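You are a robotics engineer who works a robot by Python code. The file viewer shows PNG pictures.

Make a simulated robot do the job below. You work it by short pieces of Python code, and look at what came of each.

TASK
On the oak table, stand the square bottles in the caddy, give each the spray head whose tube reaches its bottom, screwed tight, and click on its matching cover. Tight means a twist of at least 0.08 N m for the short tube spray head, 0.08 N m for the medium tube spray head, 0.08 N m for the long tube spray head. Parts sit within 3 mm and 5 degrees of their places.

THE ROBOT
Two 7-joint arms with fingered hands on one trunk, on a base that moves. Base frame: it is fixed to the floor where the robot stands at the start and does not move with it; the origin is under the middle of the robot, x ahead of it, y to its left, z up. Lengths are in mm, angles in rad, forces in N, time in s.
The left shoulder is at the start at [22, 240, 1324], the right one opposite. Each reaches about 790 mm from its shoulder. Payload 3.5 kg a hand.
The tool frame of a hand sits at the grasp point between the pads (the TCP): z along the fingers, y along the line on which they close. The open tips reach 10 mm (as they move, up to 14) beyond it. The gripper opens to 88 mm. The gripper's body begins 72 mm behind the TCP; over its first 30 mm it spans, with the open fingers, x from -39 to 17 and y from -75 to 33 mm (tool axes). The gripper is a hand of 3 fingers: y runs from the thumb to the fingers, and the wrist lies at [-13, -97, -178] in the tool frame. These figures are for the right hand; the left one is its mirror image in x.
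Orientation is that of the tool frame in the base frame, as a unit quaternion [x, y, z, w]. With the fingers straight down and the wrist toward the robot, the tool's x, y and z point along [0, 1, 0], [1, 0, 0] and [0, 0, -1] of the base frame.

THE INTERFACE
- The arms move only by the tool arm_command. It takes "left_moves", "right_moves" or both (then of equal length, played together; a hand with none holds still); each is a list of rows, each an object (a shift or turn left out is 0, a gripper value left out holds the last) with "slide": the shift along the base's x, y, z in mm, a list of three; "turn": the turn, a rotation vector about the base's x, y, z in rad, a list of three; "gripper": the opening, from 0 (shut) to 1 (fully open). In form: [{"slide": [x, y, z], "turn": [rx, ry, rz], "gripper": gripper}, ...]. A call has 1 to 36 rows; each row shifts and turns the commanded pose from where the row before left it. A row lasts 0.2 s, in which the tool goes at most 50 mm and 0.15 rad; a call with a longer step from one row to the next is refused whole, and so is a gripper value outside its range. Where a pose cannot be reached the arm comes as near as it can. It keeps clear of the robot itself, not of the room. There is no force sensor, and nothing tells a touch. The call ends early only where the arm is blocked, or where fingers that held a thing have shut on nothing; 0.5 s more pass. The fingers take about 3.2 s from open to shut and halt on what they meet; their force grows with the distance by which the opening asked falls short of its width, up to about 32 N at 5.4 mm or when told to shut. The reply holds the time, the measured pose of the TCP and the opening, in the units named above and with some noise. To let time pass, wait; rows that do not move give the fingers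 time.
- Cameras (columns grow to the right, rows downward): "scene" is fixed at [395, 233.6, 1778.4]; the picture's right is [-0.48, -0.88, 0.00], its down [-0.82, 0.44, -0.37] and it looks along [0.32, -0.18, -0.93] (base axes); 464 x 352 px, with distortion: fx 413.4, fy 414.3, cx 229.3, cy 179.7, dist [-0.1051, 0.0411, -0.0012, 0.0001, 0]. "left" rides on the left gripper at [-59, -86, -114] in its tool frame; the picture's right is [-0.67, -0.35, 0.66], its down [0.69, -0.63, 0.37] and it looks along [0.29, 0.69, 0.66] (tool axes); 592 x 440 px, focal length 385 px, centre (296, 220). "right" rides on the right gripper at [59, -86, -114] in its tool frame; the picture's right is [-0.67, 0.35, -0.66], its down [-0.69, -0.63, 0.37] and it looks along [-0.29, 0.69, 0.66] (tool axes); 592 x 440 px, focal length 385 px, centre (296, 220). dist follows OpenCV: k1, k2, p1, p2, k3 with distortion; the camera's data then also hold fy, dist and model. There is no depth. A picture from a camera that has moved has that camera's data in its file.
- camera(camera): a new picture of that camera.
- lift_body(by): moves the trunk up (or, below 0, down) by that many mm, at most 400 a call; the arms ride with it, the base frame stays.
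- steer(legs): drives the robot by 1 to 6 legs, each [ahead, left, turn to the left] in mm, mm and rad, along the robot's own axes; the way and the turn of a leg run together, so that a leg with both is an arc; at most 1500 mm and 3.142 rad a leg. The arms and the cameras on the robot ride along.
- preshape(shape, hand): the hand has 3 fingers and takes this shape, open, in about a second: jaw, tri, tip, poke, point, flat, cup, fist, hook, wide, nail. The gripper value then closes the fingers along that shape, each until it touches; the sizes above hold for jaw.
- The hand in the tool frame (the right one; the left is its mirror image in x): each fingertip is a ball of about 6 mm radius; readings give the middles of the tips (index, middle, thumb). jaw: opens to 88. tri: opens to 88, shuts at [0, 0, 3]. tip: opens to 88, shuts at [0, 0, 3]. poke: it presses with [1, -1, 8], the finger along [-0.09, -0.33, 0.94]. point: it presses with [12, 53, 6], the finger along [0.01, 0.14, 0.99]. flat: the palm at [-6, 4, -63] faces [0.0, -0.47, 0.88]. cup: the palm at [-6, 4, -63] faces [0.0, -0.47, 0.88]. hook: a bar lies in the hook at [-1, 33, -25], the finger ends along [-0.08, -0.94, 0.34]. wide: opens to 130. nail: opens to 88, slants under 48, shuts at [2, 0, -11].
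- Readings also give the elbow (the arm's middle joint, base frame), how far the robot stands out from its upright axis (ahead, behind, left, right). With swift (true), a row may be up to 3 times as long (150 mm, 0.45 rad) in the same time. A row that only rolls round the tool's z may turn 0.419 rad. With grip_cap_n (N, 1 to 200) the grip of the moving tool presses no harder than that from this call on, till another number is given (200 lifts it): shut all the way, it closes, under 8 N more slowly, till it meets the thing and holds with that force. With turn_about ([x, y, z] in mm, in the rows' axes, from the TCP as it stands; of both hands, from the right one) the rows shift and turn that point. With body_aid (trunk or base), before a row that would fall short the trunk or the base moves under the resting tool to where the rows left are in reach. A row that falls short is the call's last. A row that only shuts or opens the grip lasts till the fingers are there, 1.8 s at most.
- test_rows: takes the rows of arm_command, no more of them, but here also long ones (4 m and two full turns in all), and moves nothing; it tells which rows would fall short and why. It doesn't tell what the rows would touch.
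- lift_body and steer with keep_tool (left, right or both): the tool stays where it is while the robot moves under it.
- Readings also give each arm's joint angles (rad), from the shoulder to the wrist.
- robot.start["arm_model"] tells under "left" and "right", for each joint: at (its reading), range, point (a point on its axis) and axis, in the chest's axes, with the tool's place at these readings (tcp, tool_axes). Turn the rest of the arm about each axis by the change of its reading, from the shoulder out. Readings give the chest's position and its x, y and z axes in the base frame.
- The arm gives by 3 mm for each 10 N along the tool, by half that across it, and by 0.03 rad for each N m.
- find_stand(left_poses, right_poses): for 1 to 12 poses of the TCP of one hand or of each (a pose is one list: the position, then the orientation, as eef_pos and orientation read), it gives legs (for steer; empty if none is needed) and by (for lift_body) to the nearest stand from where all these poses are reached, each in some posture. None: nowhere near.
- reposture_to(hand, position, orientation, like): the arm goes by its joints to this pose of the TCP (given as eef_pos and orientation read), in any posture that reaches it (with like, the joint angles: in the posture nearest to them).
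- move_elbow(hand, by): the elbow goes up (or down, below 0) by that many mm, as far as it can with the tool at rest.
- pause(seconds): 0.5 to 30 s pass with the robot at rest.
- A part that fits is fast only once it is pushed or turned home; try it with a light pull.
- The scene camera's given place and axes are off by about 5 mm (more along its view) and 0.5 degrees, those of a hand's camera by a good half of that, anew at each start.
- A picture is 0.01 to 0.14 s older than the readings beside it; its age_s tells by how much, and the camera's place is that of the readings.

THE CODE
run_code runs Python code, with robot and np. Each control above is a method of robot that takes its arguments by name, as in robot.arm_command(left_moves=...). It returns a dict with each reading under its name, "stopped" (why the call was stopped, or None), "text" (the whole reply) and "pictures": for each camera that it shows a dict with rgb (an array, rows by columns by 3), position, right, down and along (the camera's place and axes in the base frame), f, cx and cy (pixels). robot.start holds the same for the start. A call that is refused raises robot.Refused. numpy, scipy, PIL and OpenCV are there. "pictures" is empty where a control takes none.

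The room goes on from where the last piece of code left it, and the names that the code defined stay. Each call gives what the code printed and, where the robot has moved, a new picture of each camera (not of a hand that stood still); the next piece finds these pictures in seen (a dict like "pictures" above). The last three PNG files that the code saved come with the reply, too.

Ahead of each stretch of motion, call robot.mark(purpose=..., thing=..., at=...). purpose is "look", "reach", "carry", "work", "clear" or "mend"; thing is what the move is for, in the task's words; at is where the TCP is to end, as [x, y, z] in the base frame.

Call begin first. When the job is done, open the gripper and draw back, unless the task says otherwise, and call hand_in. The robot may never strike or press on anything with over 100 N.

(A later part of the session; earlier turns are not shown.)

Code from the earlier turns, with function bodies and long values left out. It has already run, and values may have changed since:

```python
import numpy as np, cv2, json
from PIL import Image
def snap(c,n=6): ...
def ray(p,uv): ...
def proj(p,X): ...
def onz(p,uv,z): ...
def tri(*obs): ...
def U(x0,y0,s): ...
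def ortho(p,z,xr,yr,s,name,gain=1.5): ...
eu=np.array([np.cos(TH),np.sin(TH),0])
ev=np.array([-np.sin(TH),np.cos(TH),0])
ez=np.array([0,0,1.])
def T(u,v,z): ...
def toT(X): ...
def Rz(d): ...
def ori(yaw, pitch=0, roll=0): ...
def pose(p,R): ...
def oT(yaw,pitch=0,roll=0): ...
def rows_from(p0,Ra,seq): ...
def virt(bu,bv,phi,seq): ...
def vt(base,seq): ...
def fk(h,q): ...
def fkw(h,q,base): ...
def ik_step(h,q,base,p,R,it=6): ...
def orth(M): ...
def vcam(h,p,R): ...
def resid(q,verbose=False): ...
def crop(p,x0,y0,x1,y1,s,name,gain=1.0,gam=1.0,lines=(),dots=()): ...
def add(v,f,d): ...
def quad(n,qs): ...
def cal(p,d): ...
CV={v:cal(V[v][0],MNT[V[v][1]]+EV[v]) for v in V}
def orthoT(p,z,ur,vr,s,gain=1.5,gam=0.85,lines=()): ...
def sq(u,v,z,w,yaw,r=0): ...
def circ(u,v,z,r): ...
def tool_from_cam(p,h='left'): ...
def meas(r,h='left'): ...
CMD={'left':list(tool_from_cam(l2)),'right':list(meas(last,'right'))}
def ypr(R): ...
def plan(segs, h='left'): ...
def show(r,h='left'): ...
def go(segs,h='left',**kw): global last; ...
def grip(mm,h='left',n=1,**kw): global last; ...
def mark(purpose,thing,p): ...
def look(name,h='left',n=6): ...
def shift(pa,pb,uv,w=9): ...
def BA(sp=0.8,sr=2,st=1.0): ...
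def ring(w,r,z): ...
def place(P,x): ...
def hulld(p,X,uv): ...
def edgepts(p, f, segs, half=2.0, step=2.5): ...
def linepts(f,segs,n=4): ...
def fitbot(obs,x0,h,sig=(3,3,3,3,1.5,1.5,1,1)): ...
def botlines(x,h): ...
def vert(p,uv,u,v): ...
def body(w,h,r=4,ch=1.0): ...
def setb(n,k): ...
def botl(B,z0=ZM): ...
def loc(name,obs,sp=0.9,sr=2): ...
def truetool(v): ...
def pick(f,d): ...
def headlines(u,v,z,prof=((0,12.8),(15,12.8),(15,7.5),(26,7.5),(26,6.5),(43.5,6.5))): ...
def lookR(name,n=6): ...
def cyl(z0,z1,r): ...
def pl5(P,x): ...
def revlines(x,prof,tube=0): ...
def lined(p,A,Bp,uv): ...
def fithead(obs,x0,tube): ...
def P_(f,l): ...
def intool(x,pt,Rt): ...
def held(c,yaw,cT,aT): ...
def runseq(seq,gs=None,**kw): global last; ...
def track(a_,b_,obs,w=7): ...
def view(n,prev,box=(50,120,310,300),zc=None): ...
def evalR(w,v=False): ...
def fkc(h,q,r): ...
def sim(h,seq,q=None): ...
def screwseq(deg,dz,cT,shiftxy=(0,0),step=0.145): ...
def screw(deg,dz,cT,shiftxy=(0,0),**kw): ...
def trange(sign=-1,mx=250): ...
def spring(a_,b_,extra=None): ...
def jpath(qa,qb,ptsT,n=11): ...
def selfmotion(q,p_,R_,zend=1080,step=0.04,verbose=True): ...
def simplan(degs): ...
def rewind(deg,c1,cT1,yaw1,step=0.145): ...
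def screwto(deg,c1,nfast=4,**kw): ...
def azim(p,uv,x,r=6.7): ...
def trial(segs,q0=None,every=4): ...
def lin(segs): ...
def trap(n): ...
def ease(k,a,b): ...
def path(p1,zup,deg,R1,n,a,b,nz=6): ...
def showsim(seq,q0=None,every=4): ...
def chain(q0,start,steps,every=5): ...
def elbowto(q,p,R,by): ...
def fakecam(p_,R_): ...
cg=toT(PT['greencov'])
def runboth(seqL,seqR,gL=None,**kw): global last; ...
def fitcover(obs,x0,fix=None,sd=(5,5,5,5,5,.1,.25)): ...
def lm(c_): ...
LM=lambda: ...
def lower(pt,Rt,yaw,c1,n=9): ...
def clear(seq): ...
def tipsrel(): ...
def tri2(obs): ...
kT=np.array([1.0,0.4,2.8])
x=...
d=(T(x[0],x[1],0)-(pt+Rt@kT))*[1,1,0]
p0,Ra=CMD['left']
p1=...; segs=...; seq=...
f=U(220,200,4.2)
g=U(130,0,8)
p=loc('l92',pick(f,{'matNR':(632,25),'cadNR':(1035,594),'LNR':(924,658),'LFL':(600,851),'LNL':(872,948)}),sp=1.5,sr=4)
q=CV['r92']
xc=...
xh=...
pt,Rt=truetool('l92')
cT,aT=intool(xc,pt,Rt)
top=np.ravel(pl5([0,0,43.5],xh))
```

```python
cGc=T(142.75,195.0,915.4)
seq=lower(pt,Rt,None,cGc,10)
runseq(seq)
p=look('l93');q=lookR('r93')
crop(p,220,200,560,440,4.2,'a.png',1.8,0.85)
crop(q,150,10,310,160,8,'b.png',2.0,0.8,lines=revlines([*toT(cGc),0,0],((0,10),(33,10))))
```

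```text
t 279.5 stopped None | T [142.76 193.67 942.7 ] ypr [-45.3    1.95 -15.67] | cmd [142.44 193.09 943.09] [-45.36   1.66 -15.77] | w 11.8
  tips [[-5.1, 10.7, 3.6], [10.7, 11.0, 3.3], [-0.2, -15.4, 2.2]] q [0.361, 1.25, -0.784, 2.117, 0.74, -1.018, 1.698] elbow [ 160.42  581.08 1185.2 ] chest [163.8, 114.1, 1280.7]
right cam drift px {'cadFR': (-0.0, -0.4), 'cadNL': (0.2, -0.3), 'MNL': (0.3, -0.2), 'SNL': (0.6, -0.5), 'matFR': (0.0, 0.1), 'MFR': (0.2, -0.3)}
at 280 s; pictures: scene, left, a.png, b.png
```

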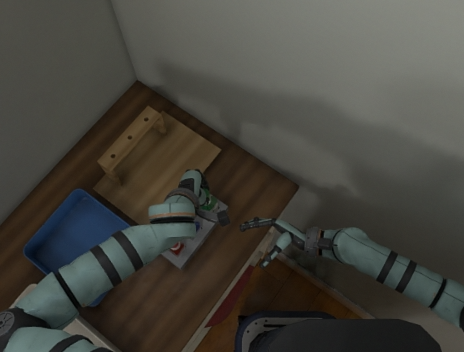

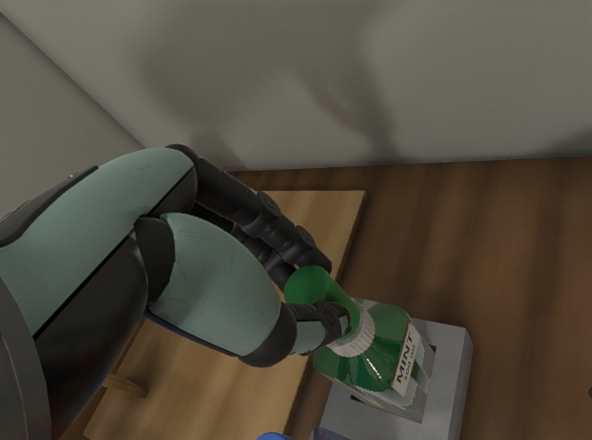

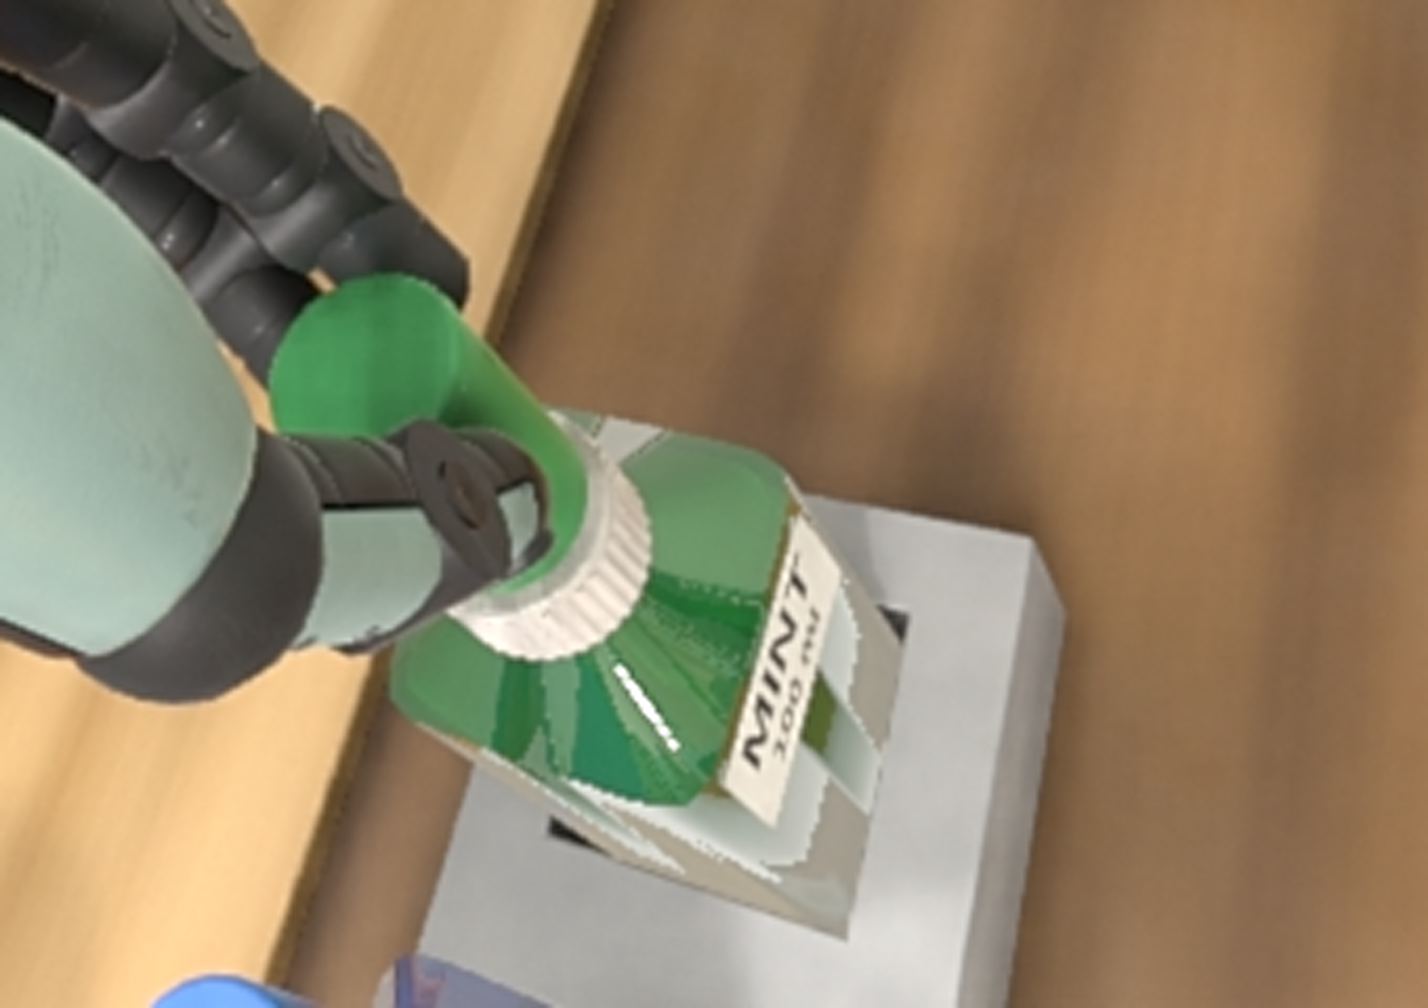

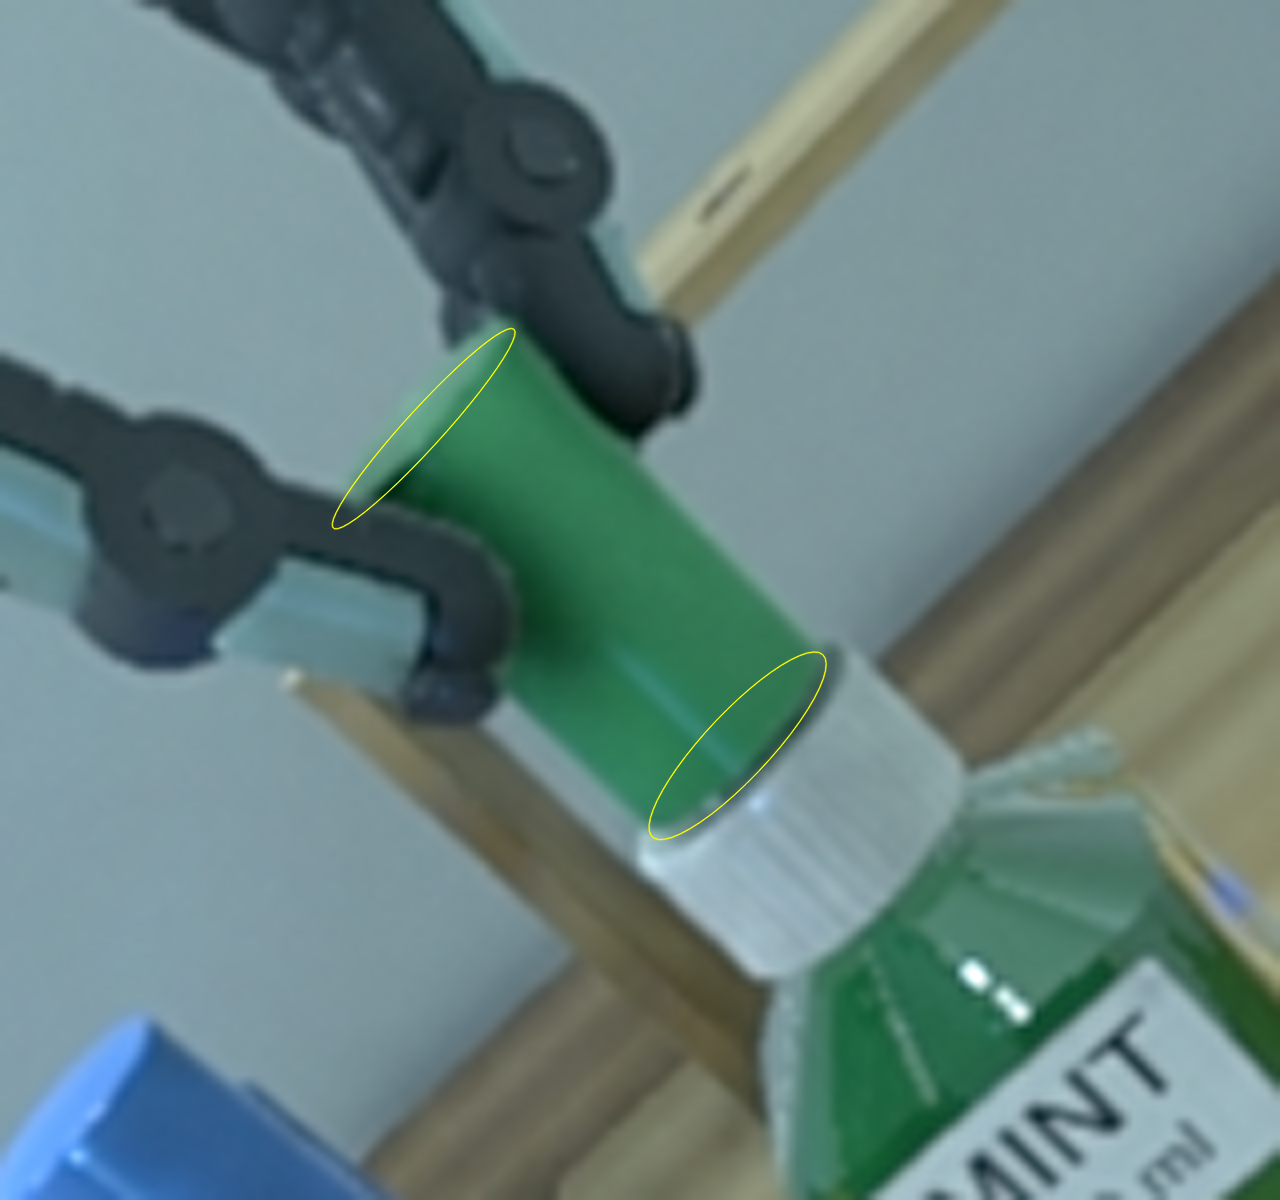

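```python
mark('work','green cover',CMD['left'][0]-ez*1)
p0,Ra=CMD['left'];pseat=p0.copy()
ds=(-0.5,-1.5,-3,-4.5,-6,-6,-6,-4,-1,1.5,2.5)
runseq([(p0+ez*d,Ra) for d in ds],[0]*len(ds),grip_cap_n=20)
p=look('l94');q=lookR('r94')
Image.fromarray(np.hstack([crop(CV[k],260,240,420,400,5,None,1.6,0.85) for k in('l93','l94')])).save('a.png')
Image.fromarray(np.hstack([crop(CV[k],170,30,330,190,5,None,2,0.8,lines=revlines([*toT(cGc),0,0],((0,10),(33,10)))) for k in('r93','r94')])).save('b.png')
```

```text
t 282.2 stopped None | T [142.04 191.91 945.6 ] ypr [-45.3    1.95 -15.67] | cmd [142.44 193.09 945.59] [-45.36   1.66 -15.77] | w 4.9
  tips [[-5.9, 0.6, 2.2], [9.0, 7.8, 3.2], [-0.9, -5.3, 0.3]] q [0.361, 1.251, -0.78, 2.122, 0.744, -1.023, 1.7] elbow [ 160.42  581.08 1185.2 ] chest [163.4, 114.4, 1281.0]
right cam drift px {'cadFR': (-0.3, 0.0), 'cadNL': (-0.6, 0.7), 'MNL': (-0.1, -0.3), 'SNL': (0.2, -0.3), 'matFR': (-0.7, -0.0), 'MFR': (-0.4, -0.1)}
at 282 s; pictures: scene, left, a.png, b.png
```

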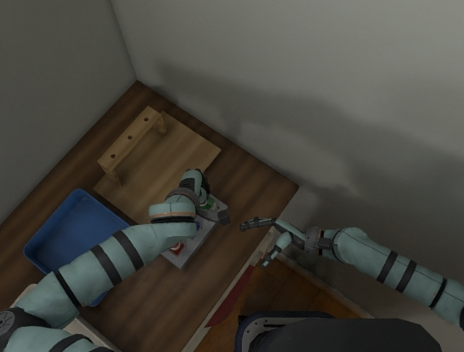

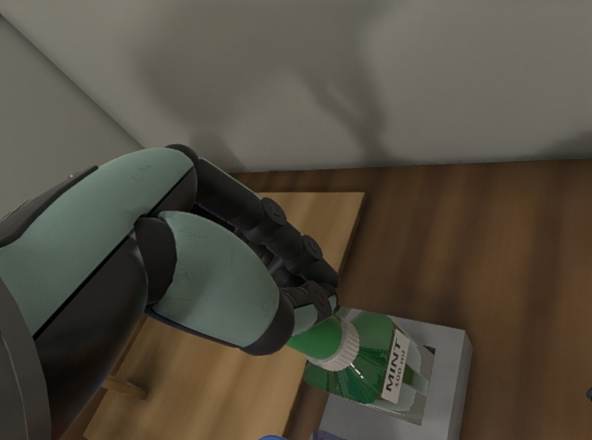

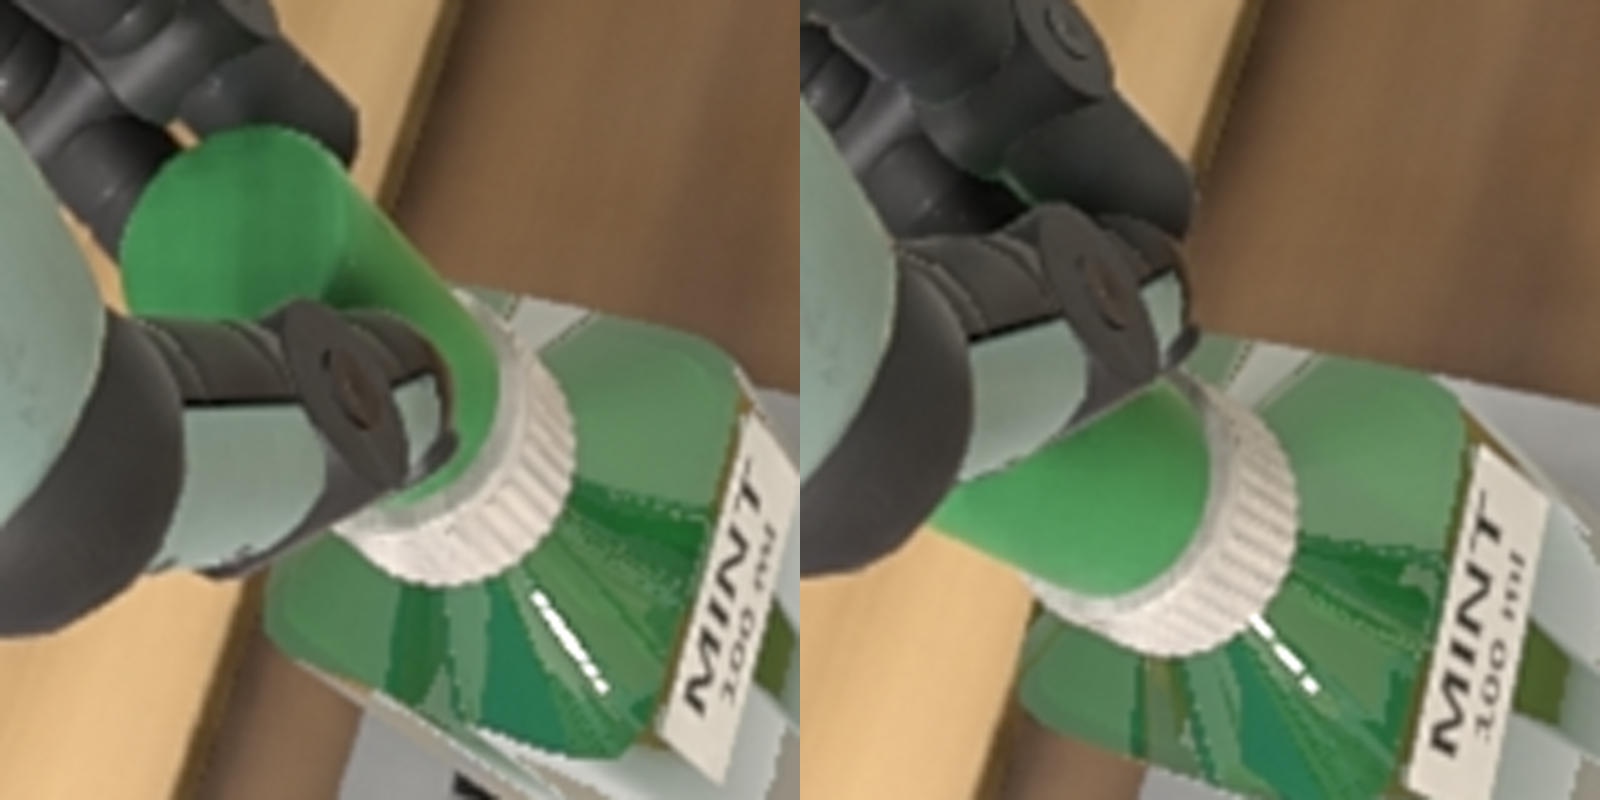

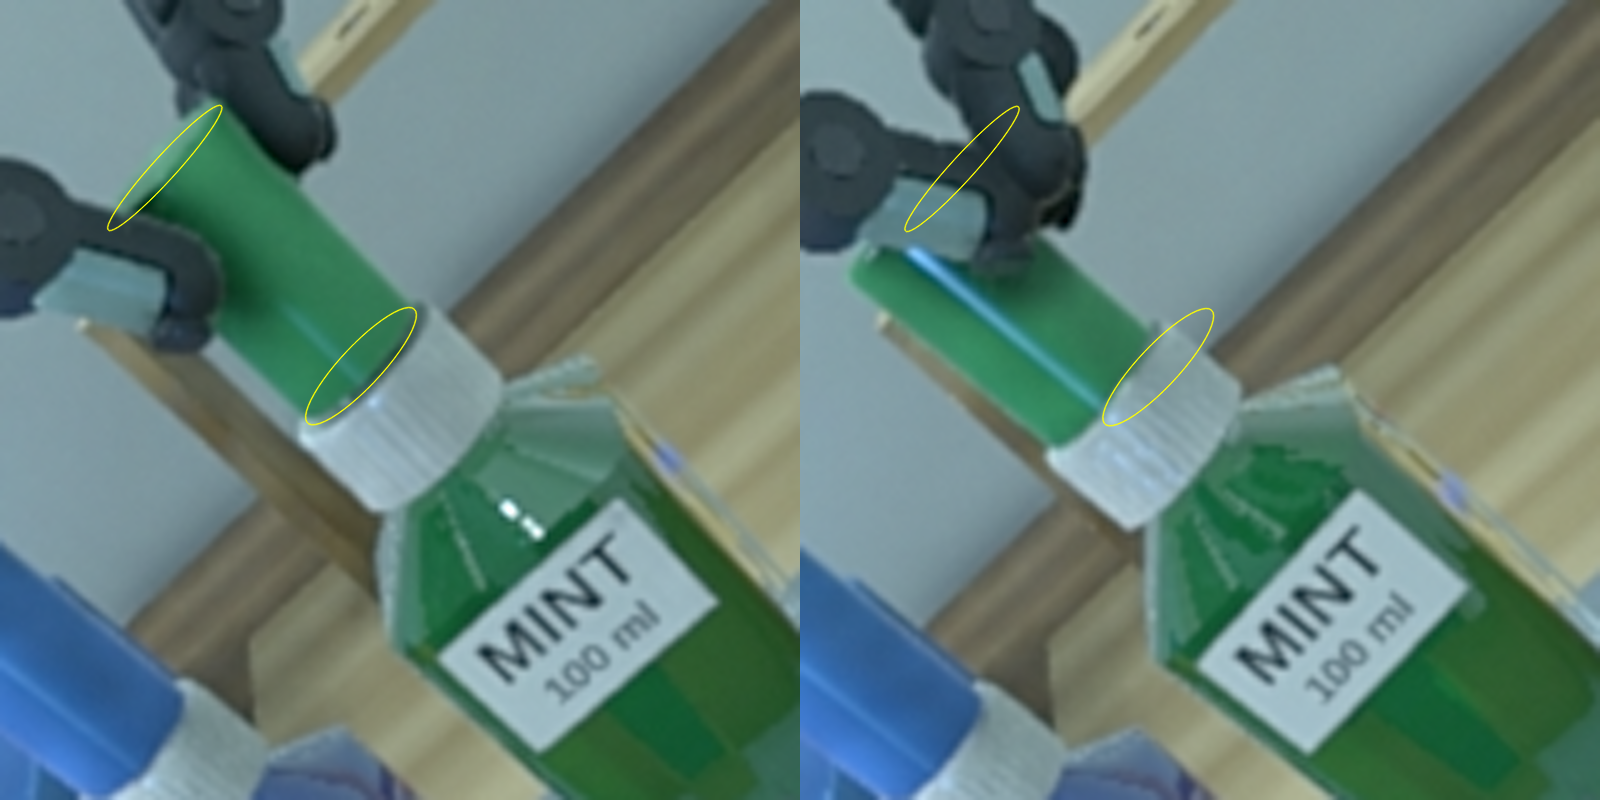

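```python
mark('mend','green cover',pseat)
p0,Ra=CMD['left']
grip(30)
p=look('l95');q=lookR('r95')
crop(p,220,200,560,440,4.2,'a.png',1.8,0.85,dots=LM());lm(p)
Image.fromarray(np.hstack([crop(CV[k],170,30,390,250,3.6,None,2,0.8,lines=revlines([*toT(cGc),0,0],((0,10),(33,10)))) for k in('r93','r95')])).save('b.png')
```

```text
t 283.3 stopped None | T [142.27 191.69 945.6 ] ypr [-45.28   1.79 -15.7 ] | cmd [142.44 193.09 945.59] [-45.36   1.66 -15.77] | w 30.0
  tips [[-5.9, 20.9, 3.6], [8.9, 21.9, 3.4], [-0.1, -22.5, 2.3]] q [0.363, 1.253, -0.78, 2.122, 0.747, -1.023, 1.698] elbow [ 160.04  581.92 1186.4 ] chest [163.1, 114.9, 1281.0]
right cam drift px {'cadFR': (-0.0, -0.2), 'cadNL': (-0.1, 0.3), 'MNL': (0.3, -0.4), 'SNL': (0.7, -0.5), 'matFR': (-0.3, -0.2), 'MFR': (0.0, -0.3)}
{'LFL': (351, 399), 'LFR': (369, 332), 'LNL': (421, 424), 'LNR': (436, 347), 'MFR': (345, 438), 'bluecov': (229, 280), 'cadFR': (356, 308), 'cadNR': (466, 329), 'cadNRb': (473, 346), 'greencov': (87, 394), 'matFL': (83, 434), 'matFR': (217, 192), 'matNR': (365, 192), 'rackFL': (18, 352), 'rackFR': (142, 169), 'rackNR': (171, 167), 'redcov': (177, 276)}
at 283 s; pictures: scene, left, a.png, b.png
```

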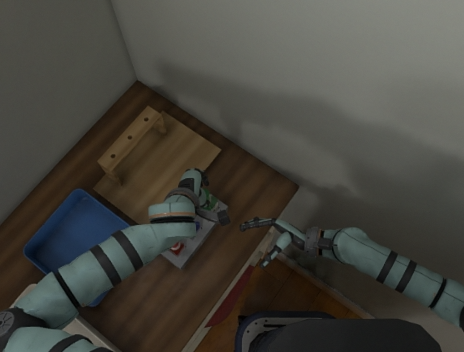

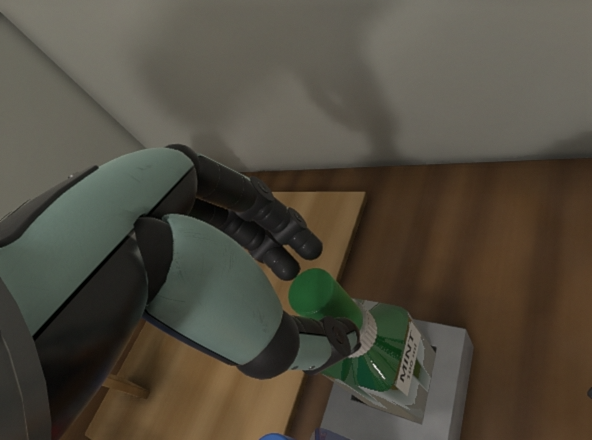

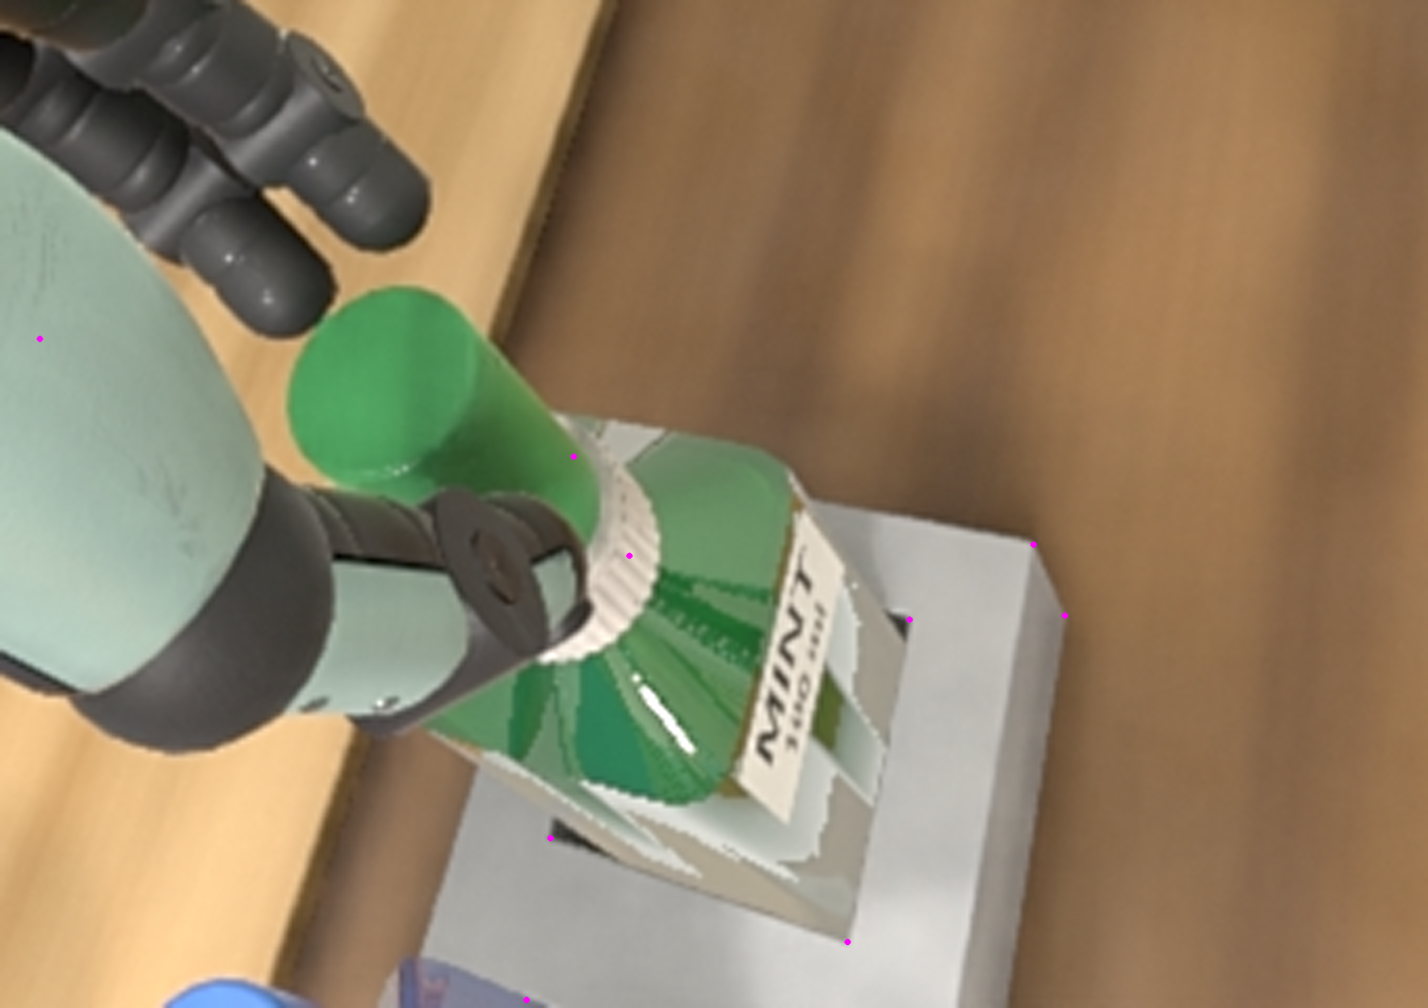

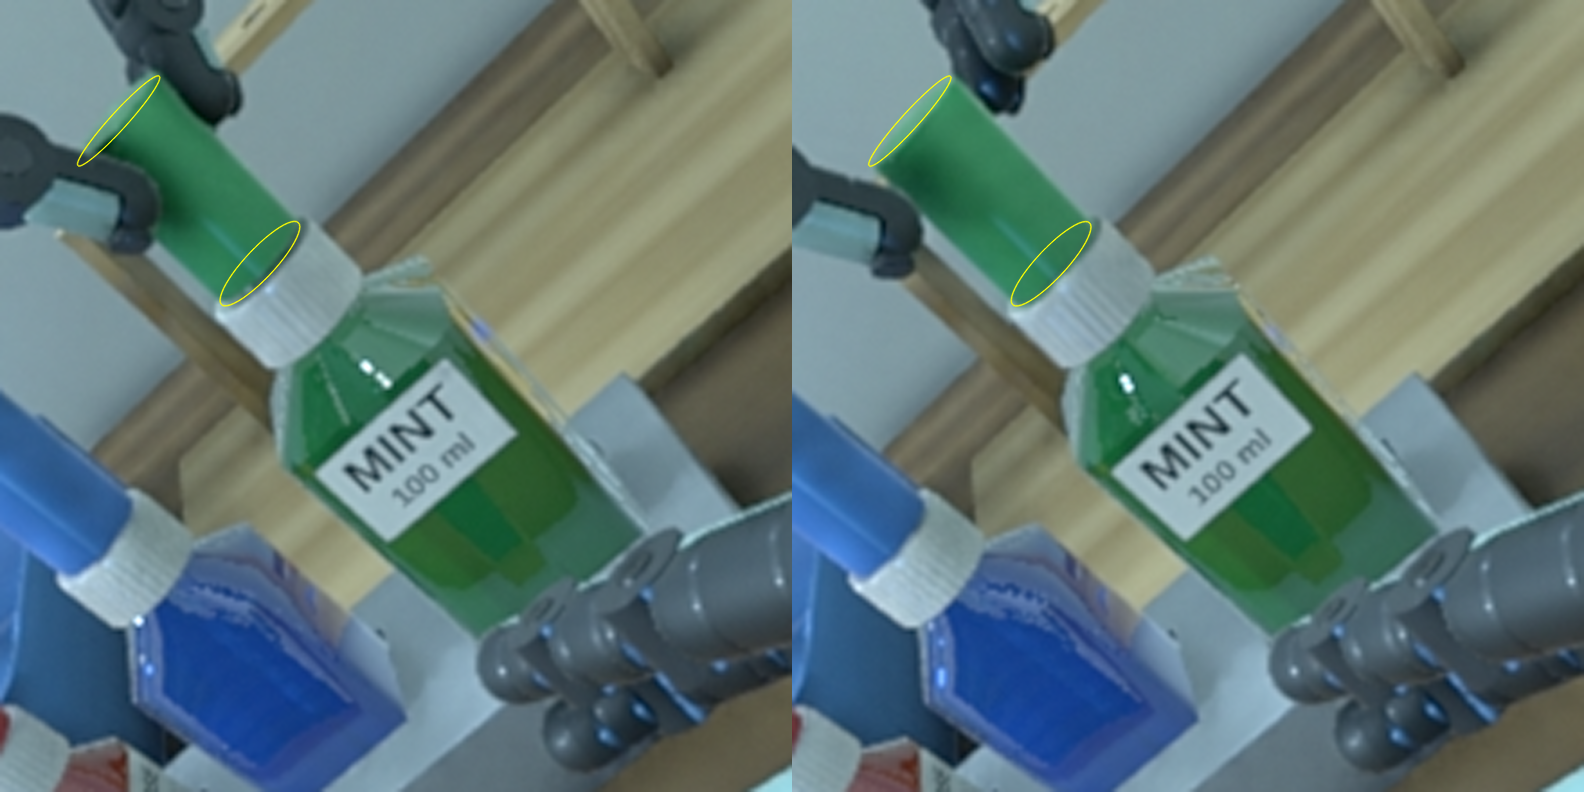

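```python
p=loc('l95',pick(f,{'cadNR':(1033,542),'LNR':(909,616),'LFL':(548,837),'LNL':(848,941)}),sp=1.5,sr=4);q=CV['r95']
g=U(170,30,3.6)
xc=fitcover([(p,[f(*a) for a in[(288,400),(305,345),(345,303),(400,286),(440,295),(475,326),(530,393),(580,455),(599,500),(300,447),(335,483)]]),
 (q,[g(a[0]-792,a[1]) for a in[(871,165),(951,77),(1020,148),(1070,202),(930,224),(990,282)]])],[142.8,195,915.3],sd=(2,2,1,1,1,.05,.15))
pt,Rt=truetool('l95');CMD['left']=[pt,Rt]
R1=oT(-45);p1=np.ravel(pl5([0,0,20],xc))-R1@np.array([1.2,0.5,2.8])
go([dict(p=p1,R=R1,n=5)])
p=look('l96');q=lookR('r96')
crop(p,220,200,560,440,4.2,'a.png',1.8,0.85,dots=LM());lm(p)
```

```text
l95 loc [ 0.17  0.49  0.87 -0.    0.88  0.76] rms 0.15
cover u v z tu tv r h [142.22 194.94 915.29   0.25  -0.89   9.97  33.12] sd [0.29 0.19 0.3  0.5  0.7  0.05 0.15] rms 0.28
t 284.8 stopped None | T [139.97 194.32 938.3 ] ypr [-44.84   0.32   0.05] | cmd [140.71 194.36 938.09] [-45.  -0.   0.] | w 30.1
  tips [[-5.9, 20.9, 3.6], [8.9, 21.9, 3.4], [-0.1, -22.5, 2.3]] q [0.494, 1.143, -0.873, 2.135, 0.845, -1.473, 1.754] elbow [ 162.58  544.   1169.5 ] chest [163.9, 114.9, 1280.8]
right cam drift px {'cadFR': (0.1, -0.2), 'cadNL': (-0.2, 0.4), 'MNL': (0.3, -0.5), 'SNL': (0.7, -0.7), 'matFR': (-0.3, -0.4), 'MFR': (-0.1, -0.6)}
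{'LFL': (388, 365), 'LFR': (399, 296), 'LNL': (460, 384), 'LNR': (468, 304), 'MFR': (387, 403), 'MNR': (449, 425), 'bluecov': (262, 261), 'cadFR': (384, 273), 'cadNR': (498, 281), 'cadNRb': (514, 294), 'greencov': (162, 381), 'matFL': (170, 413), 'matFR': (243, 172), 'matNR': (384, 144), 'rackFL': (94, 355), 'rackFR': (164, 168), 'rackNR': (186, 162), 'redcov': (217, 263)}
at 285 s; pictures: scene, left, a.png
```

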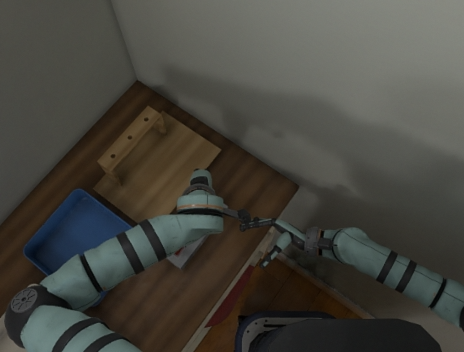

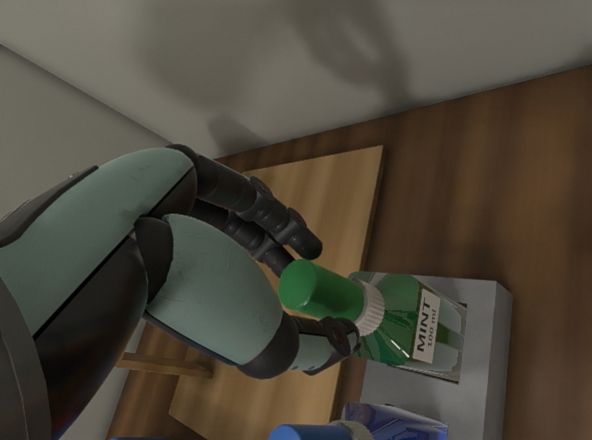

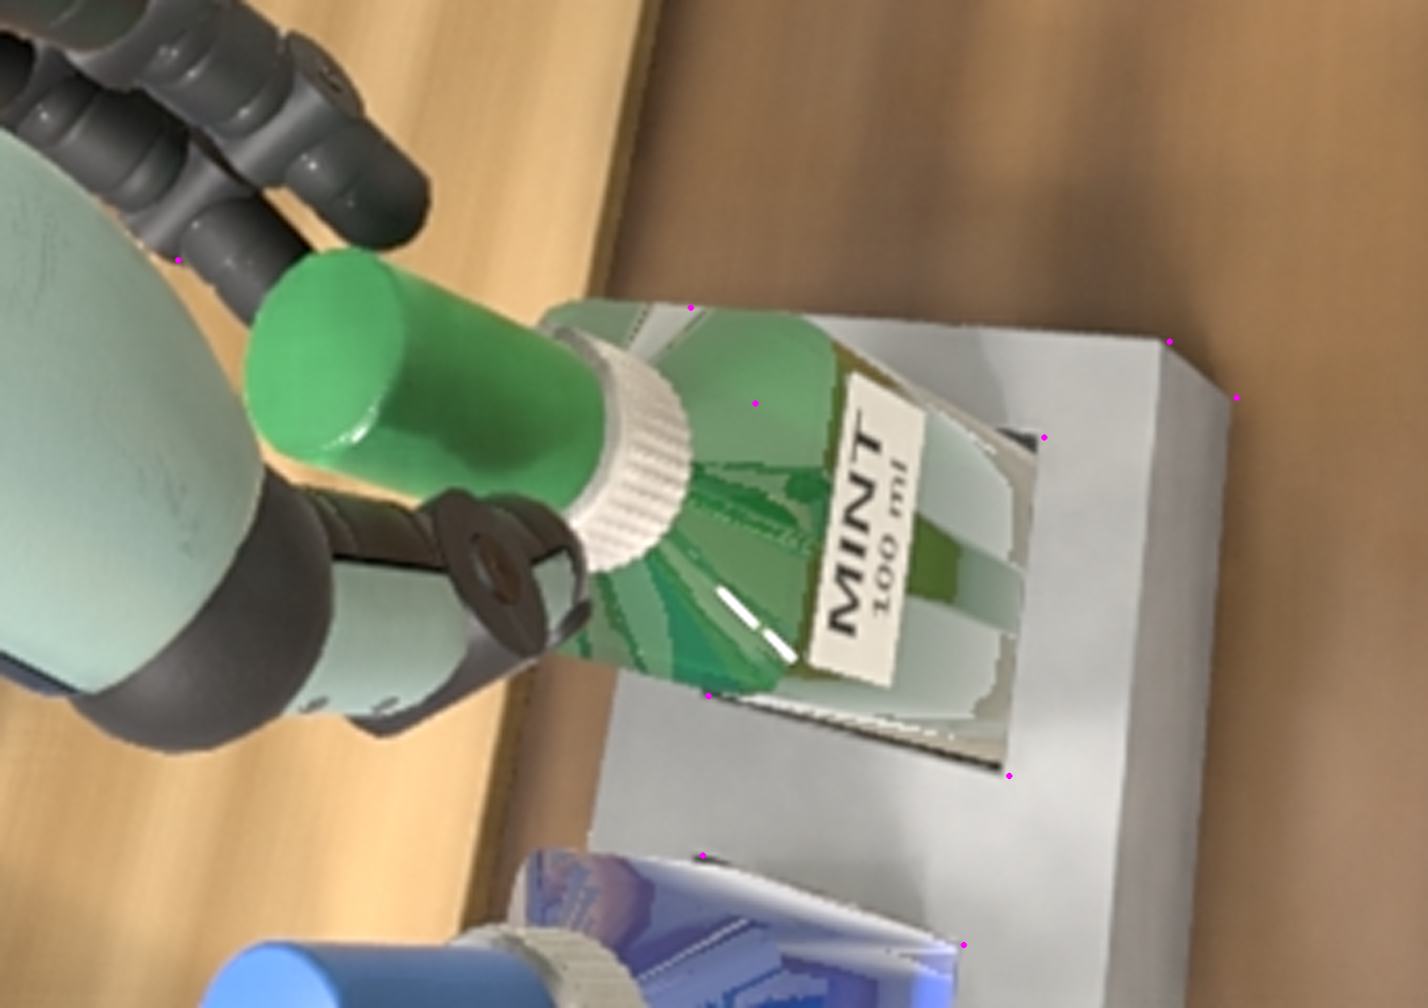

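```python
grip(0,grip_cap_n=13)
p0,Ra=CMD['left'];pseat=p0.copy()
mark('work','green cover',pseat)
look('l97');lookR('r97')
runseq([(p0+ez*d,Ra) for d in(1,2.5,3.5)])
p=look('l98');q=lookR('r98')
Image.fromarray(np.hstack([crop(CV[k],260,230,420,370,5,None,1.6,0.85) for k in('l97','l98')])).save('a.png')
Image.fromarray(np.hstack([crop(CV[k],170,30,330,190,5,None,2,0.8,lines=revlines([*toT(cGc),0,0],((0,10),(33,10)))) for k in('r97','r98')])).save('b.png')
```

```text
t 286.2 stopped None | T [139.88 194.14 938.3 ] ypr [-44.84   0.32   0.05] | cmd [140.71 194.36 938.09] [-45.  -0.   0.] | w 12.0
  tips [[-4.5, 10.2, 3.9], [9.9, 12.1, 2.6], [0.3, -13.6, 1.5]] q [0.494, 1.143, -0.873, 2.135, 0.843, -1.471, 1.756] elbow [ 162.58  544.   1169.5 ] chest [164.0, 114.8, 1280.8]
right cam drift px {'cadFR': (0.2, -0.2), 'cadNL': (-0.1, 0.1), 'MNL': (0.4, -0.5), 'SNL': (0.7, -0.7), 'matFR': (-0.2, -0.3), 'MFR': (0.0, -0.5)}
t 287.2 stopped None | T [141.98 194.37 942.3 ] ypr [-44.84   0.32   0.05] | cmd [140.71 194.36 941.59] [-45.  -0.   0.] | w 12.0
  tips [[-4.5, 10.2, 3.9], [8.7, 12.0, 2.8], [0.3, -13.6, 1.5]] q [0.496, 1.15, -0.869, 2.14, 0.853, -1.475, 1.756] elbow [ 161.19  541.78 1166.7 ] chest [164.0, 114.8, 1280.8]
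right cam drift px {'cadFR': (-0.1, -0.2), 'cadNL': (-0.0, -0.1), 'MNL': (0.2, -0.2), 'SNL': (0.6, -0.4), 'matFR': (-0.1, 0.0), 'MFR': (0.0, -0.4)}
at 287 s; pictures: scene, left, a.png, b.png
```

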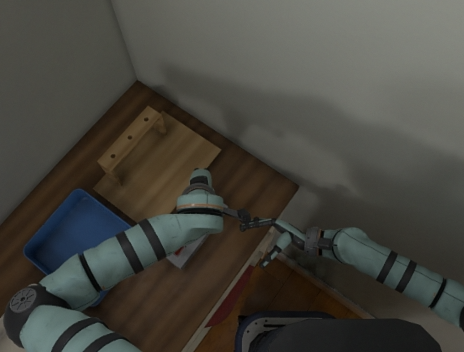

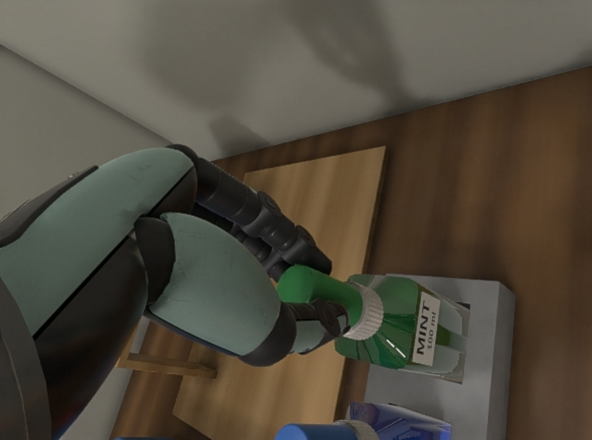

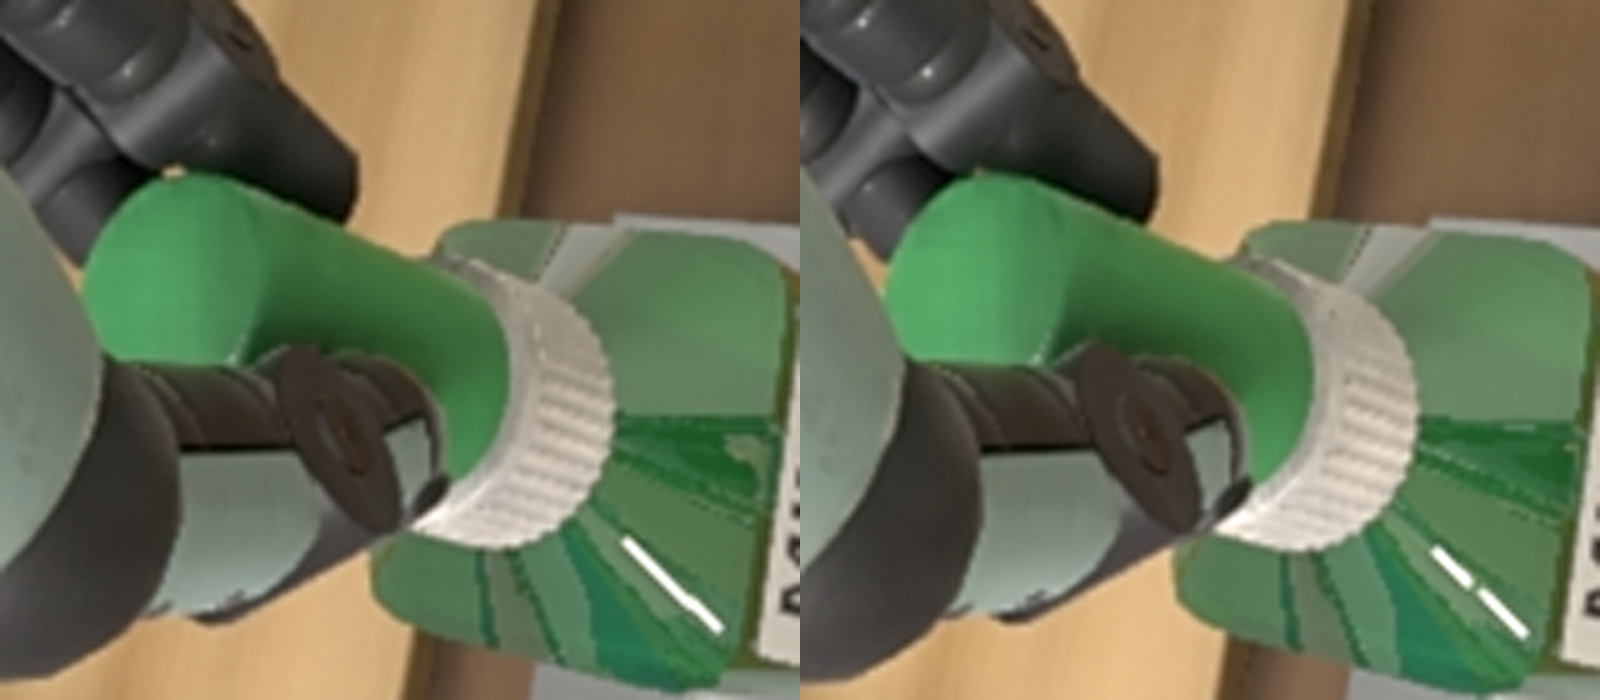

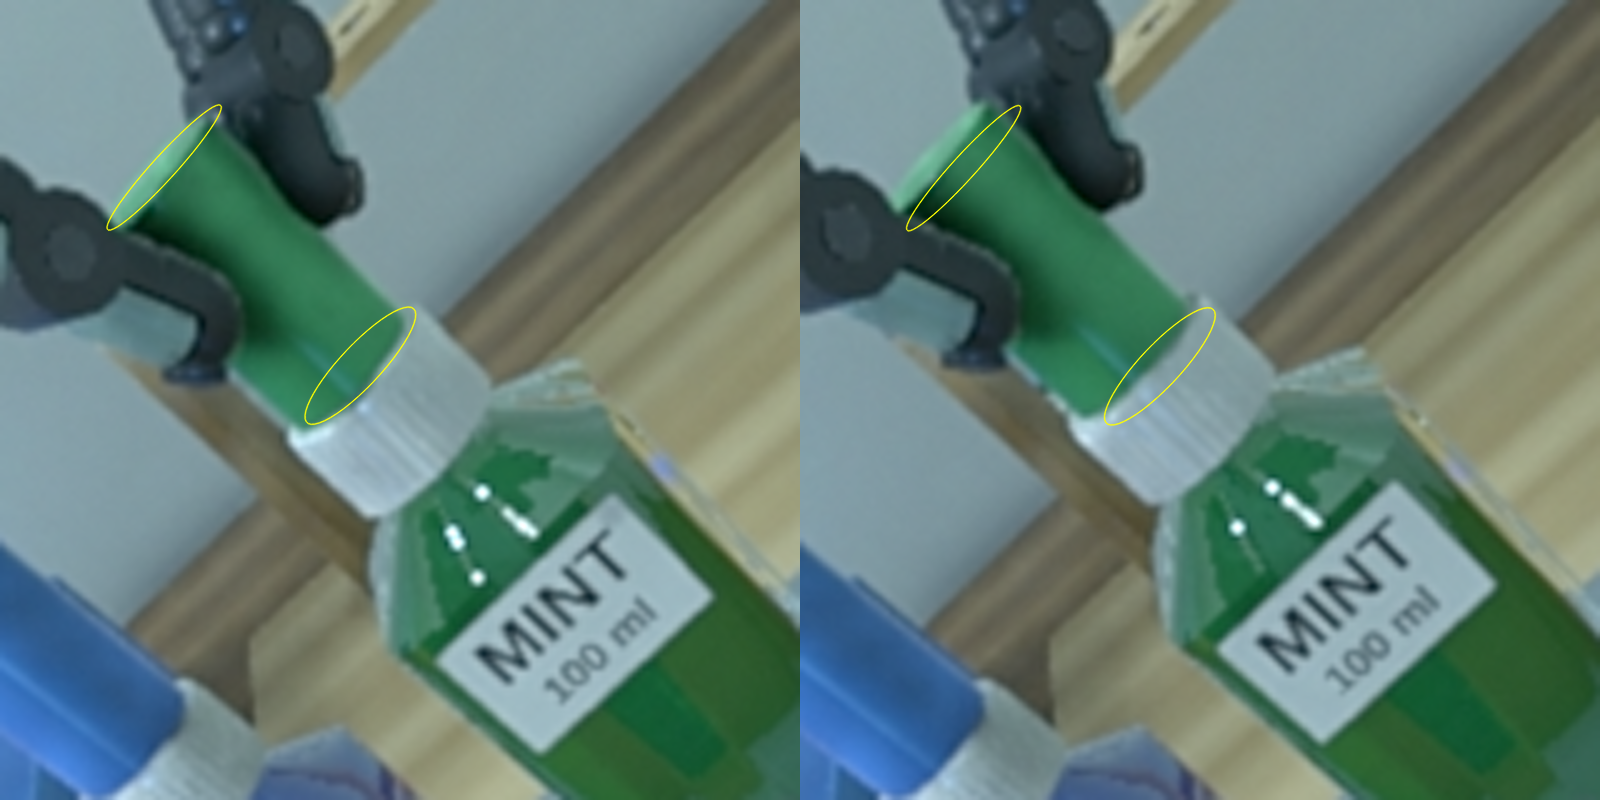

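```python
runseq([(pseat+ez*d,Ra) for d in(2,0.3,-0.8)])
pend=T(70,270,1050)
mark('clear','green cover',pend)
grip(36)
p0=CMD['left'][0]
go([dict(p=p0+ez*50,n=5),dict(p=pend,R=oT(-60,0,10),n=9,ov=2,g=88)])
p=look('l99');q=lookR('r99')
crop(p,240,60,592,380,4,'a.png',1.8,0.85,dots=LM());lm(p)
crop(q,100,30,400,350,4,'b.png',2.0,0.8)
```

```text
t 288.2 stopped None | T [140.  193.2 938.2] ypr [-44.84   0.32   0.05] | cmd [140.71 194.36 937.29] [-45.  -0.   0.] | w 12.1
  tips [[-4.5, 10.2, 3.9], [8.7, 12.0, 2.8], [0.3, -13.6, 1.5]] q [0.492, 1.143, -0.873, 2.133, 0.843, -1.468, 1.752] elbow [ 162.24  543.05 1166.1 ] chest [163.7, 114.7, 1280.8]
t 289.7 stopped None | T [140.17 193.34 937.7 ] ypr [-44.84   0.32   0.05] | cmd [140.71 194.36 937.29] [-45.  -0.   0.] | w 35.4
  tips [[-4.6, 23.2, 4.7], [8.5, 24.3, 3.0], [0.4, -24.8, 2.1]] q [0.492, 1.143, -0.873, 2.131, 0.843, -1.468, 1.752] elbow [ 162.24  543.05 1166.1 ] chest [164.0, 114.8, 1280.8]
NOT MOVED: left hand would fall short: row 9, 10, 11, 12 (row 9: joint 4 at its end (1 is at the shoulder); short by 7.0 mm and 0.017 rad; the last pose is in reach with the trunk moved by -250.0 mm; with body_aid the robot looks for a place from which the rows are in reach)
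left fingertips at the last pose, as now bent (base frame): [[601.0, 158.0, 1046.0], [608.0, 169.0, 1049.0], [563.0, 189.0, 1048.0]]
Traceback (most recent call last):
  File "code155", line 6, in <module>
    go([dict(p=p0+ez*50,n=5),dict(p=pend,R=oT(-60,0,10),n=9,ov=2,g=88)])
    ~~^^^^^^^^^^^^^^^^^^^^^^^^^^^^^^^^^^^^^^^^^^^^^^^^^^^^^^^^^^^^^^^^^^
  File "code18", line 40, in go
    if not tr.startswith('every row'): print('NOT MOVED:',tr);raise RuntimeError('reach')
                                                              ^^^^^^^^^^^^^^^^^^^^^^^^^^^
RuntimeError: reach
at 290 s; pictures: scene, left
```

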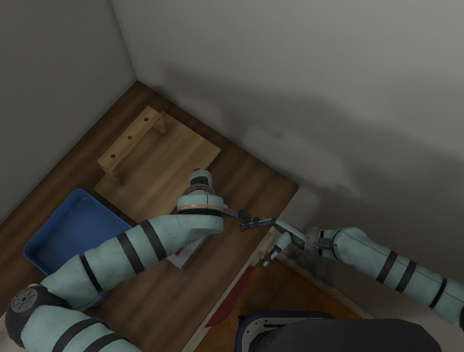

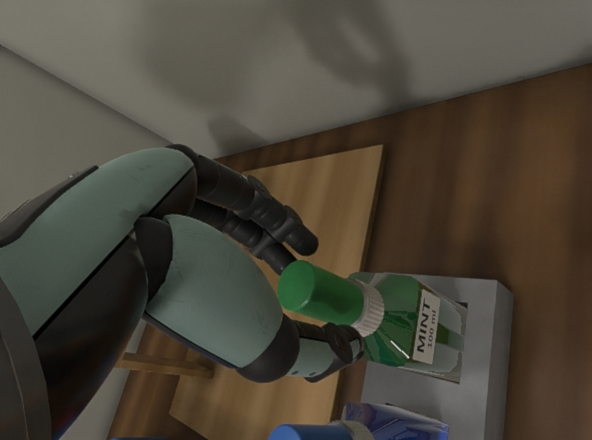

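```python
p0,Ra=CMD['left'];pend=T(140,200,1070)
mark('clear','green cover',pend)
go([dict(p=pend,n=10,g=88)])
p=look('l99');q=lookR('r99',10)
crop(p,280,180,592,440,4.4,'a.png',1.8,0.85,dots=LM());lm(p)
crop(q,100,30,400,350,4,'b.png',2.0,0.8)
```

```text
t 292.2 stopped None | T [ 140.56  200.02 1070.4 ] ypr [-44.84   0.32   0.05] | cmd [ 140.  200. 1070.] [-45.  -0.   0.] | w 84.1
  tips [[-5.4, 48.9, 2.1], [9.0, 49.5, 3.6], [0.2, -49.7, 1.4]] q [0.714, 1.36, -0.74, 2.33, 1.312, -1.676, 1.829] elbow [ 183.73  544.29 1251.9 ] chest [164.1, 114.8, 1280.6]
right cam drift px {'cadFR': (0.3, -0.1), 'cadNL': (-0.3, 0.5), 'MNL': (0.4, -0.5), 'SNL': (0.7, -0.8), 'matFR': (-0.3, -0.4), 'MFR': (-0.1, -0.7)}
{'LFL': (466, 376), 'LFR': (472, 324), 'LNL': (524, 390), 'LNR': (528, 333), 'MFR': (467, 403), 'MNR': (518, 418), 'bluecov': (348, 291), 'cadFR': (457, 306), 'cadNR': (550, 317), 'cadNRb': (558, 325), 'greencov': (261, 386), 'matFL': (262, 412), 'matFR': (311, 208), 'matNR': (444, 199), 'rackFL': (215, 366), 'rackFR': (258, 212), 'rackNR': (283, 210), 'redcov': (303, 290)}
at 292 s; pictures: scene, left, a.png, b.png
```

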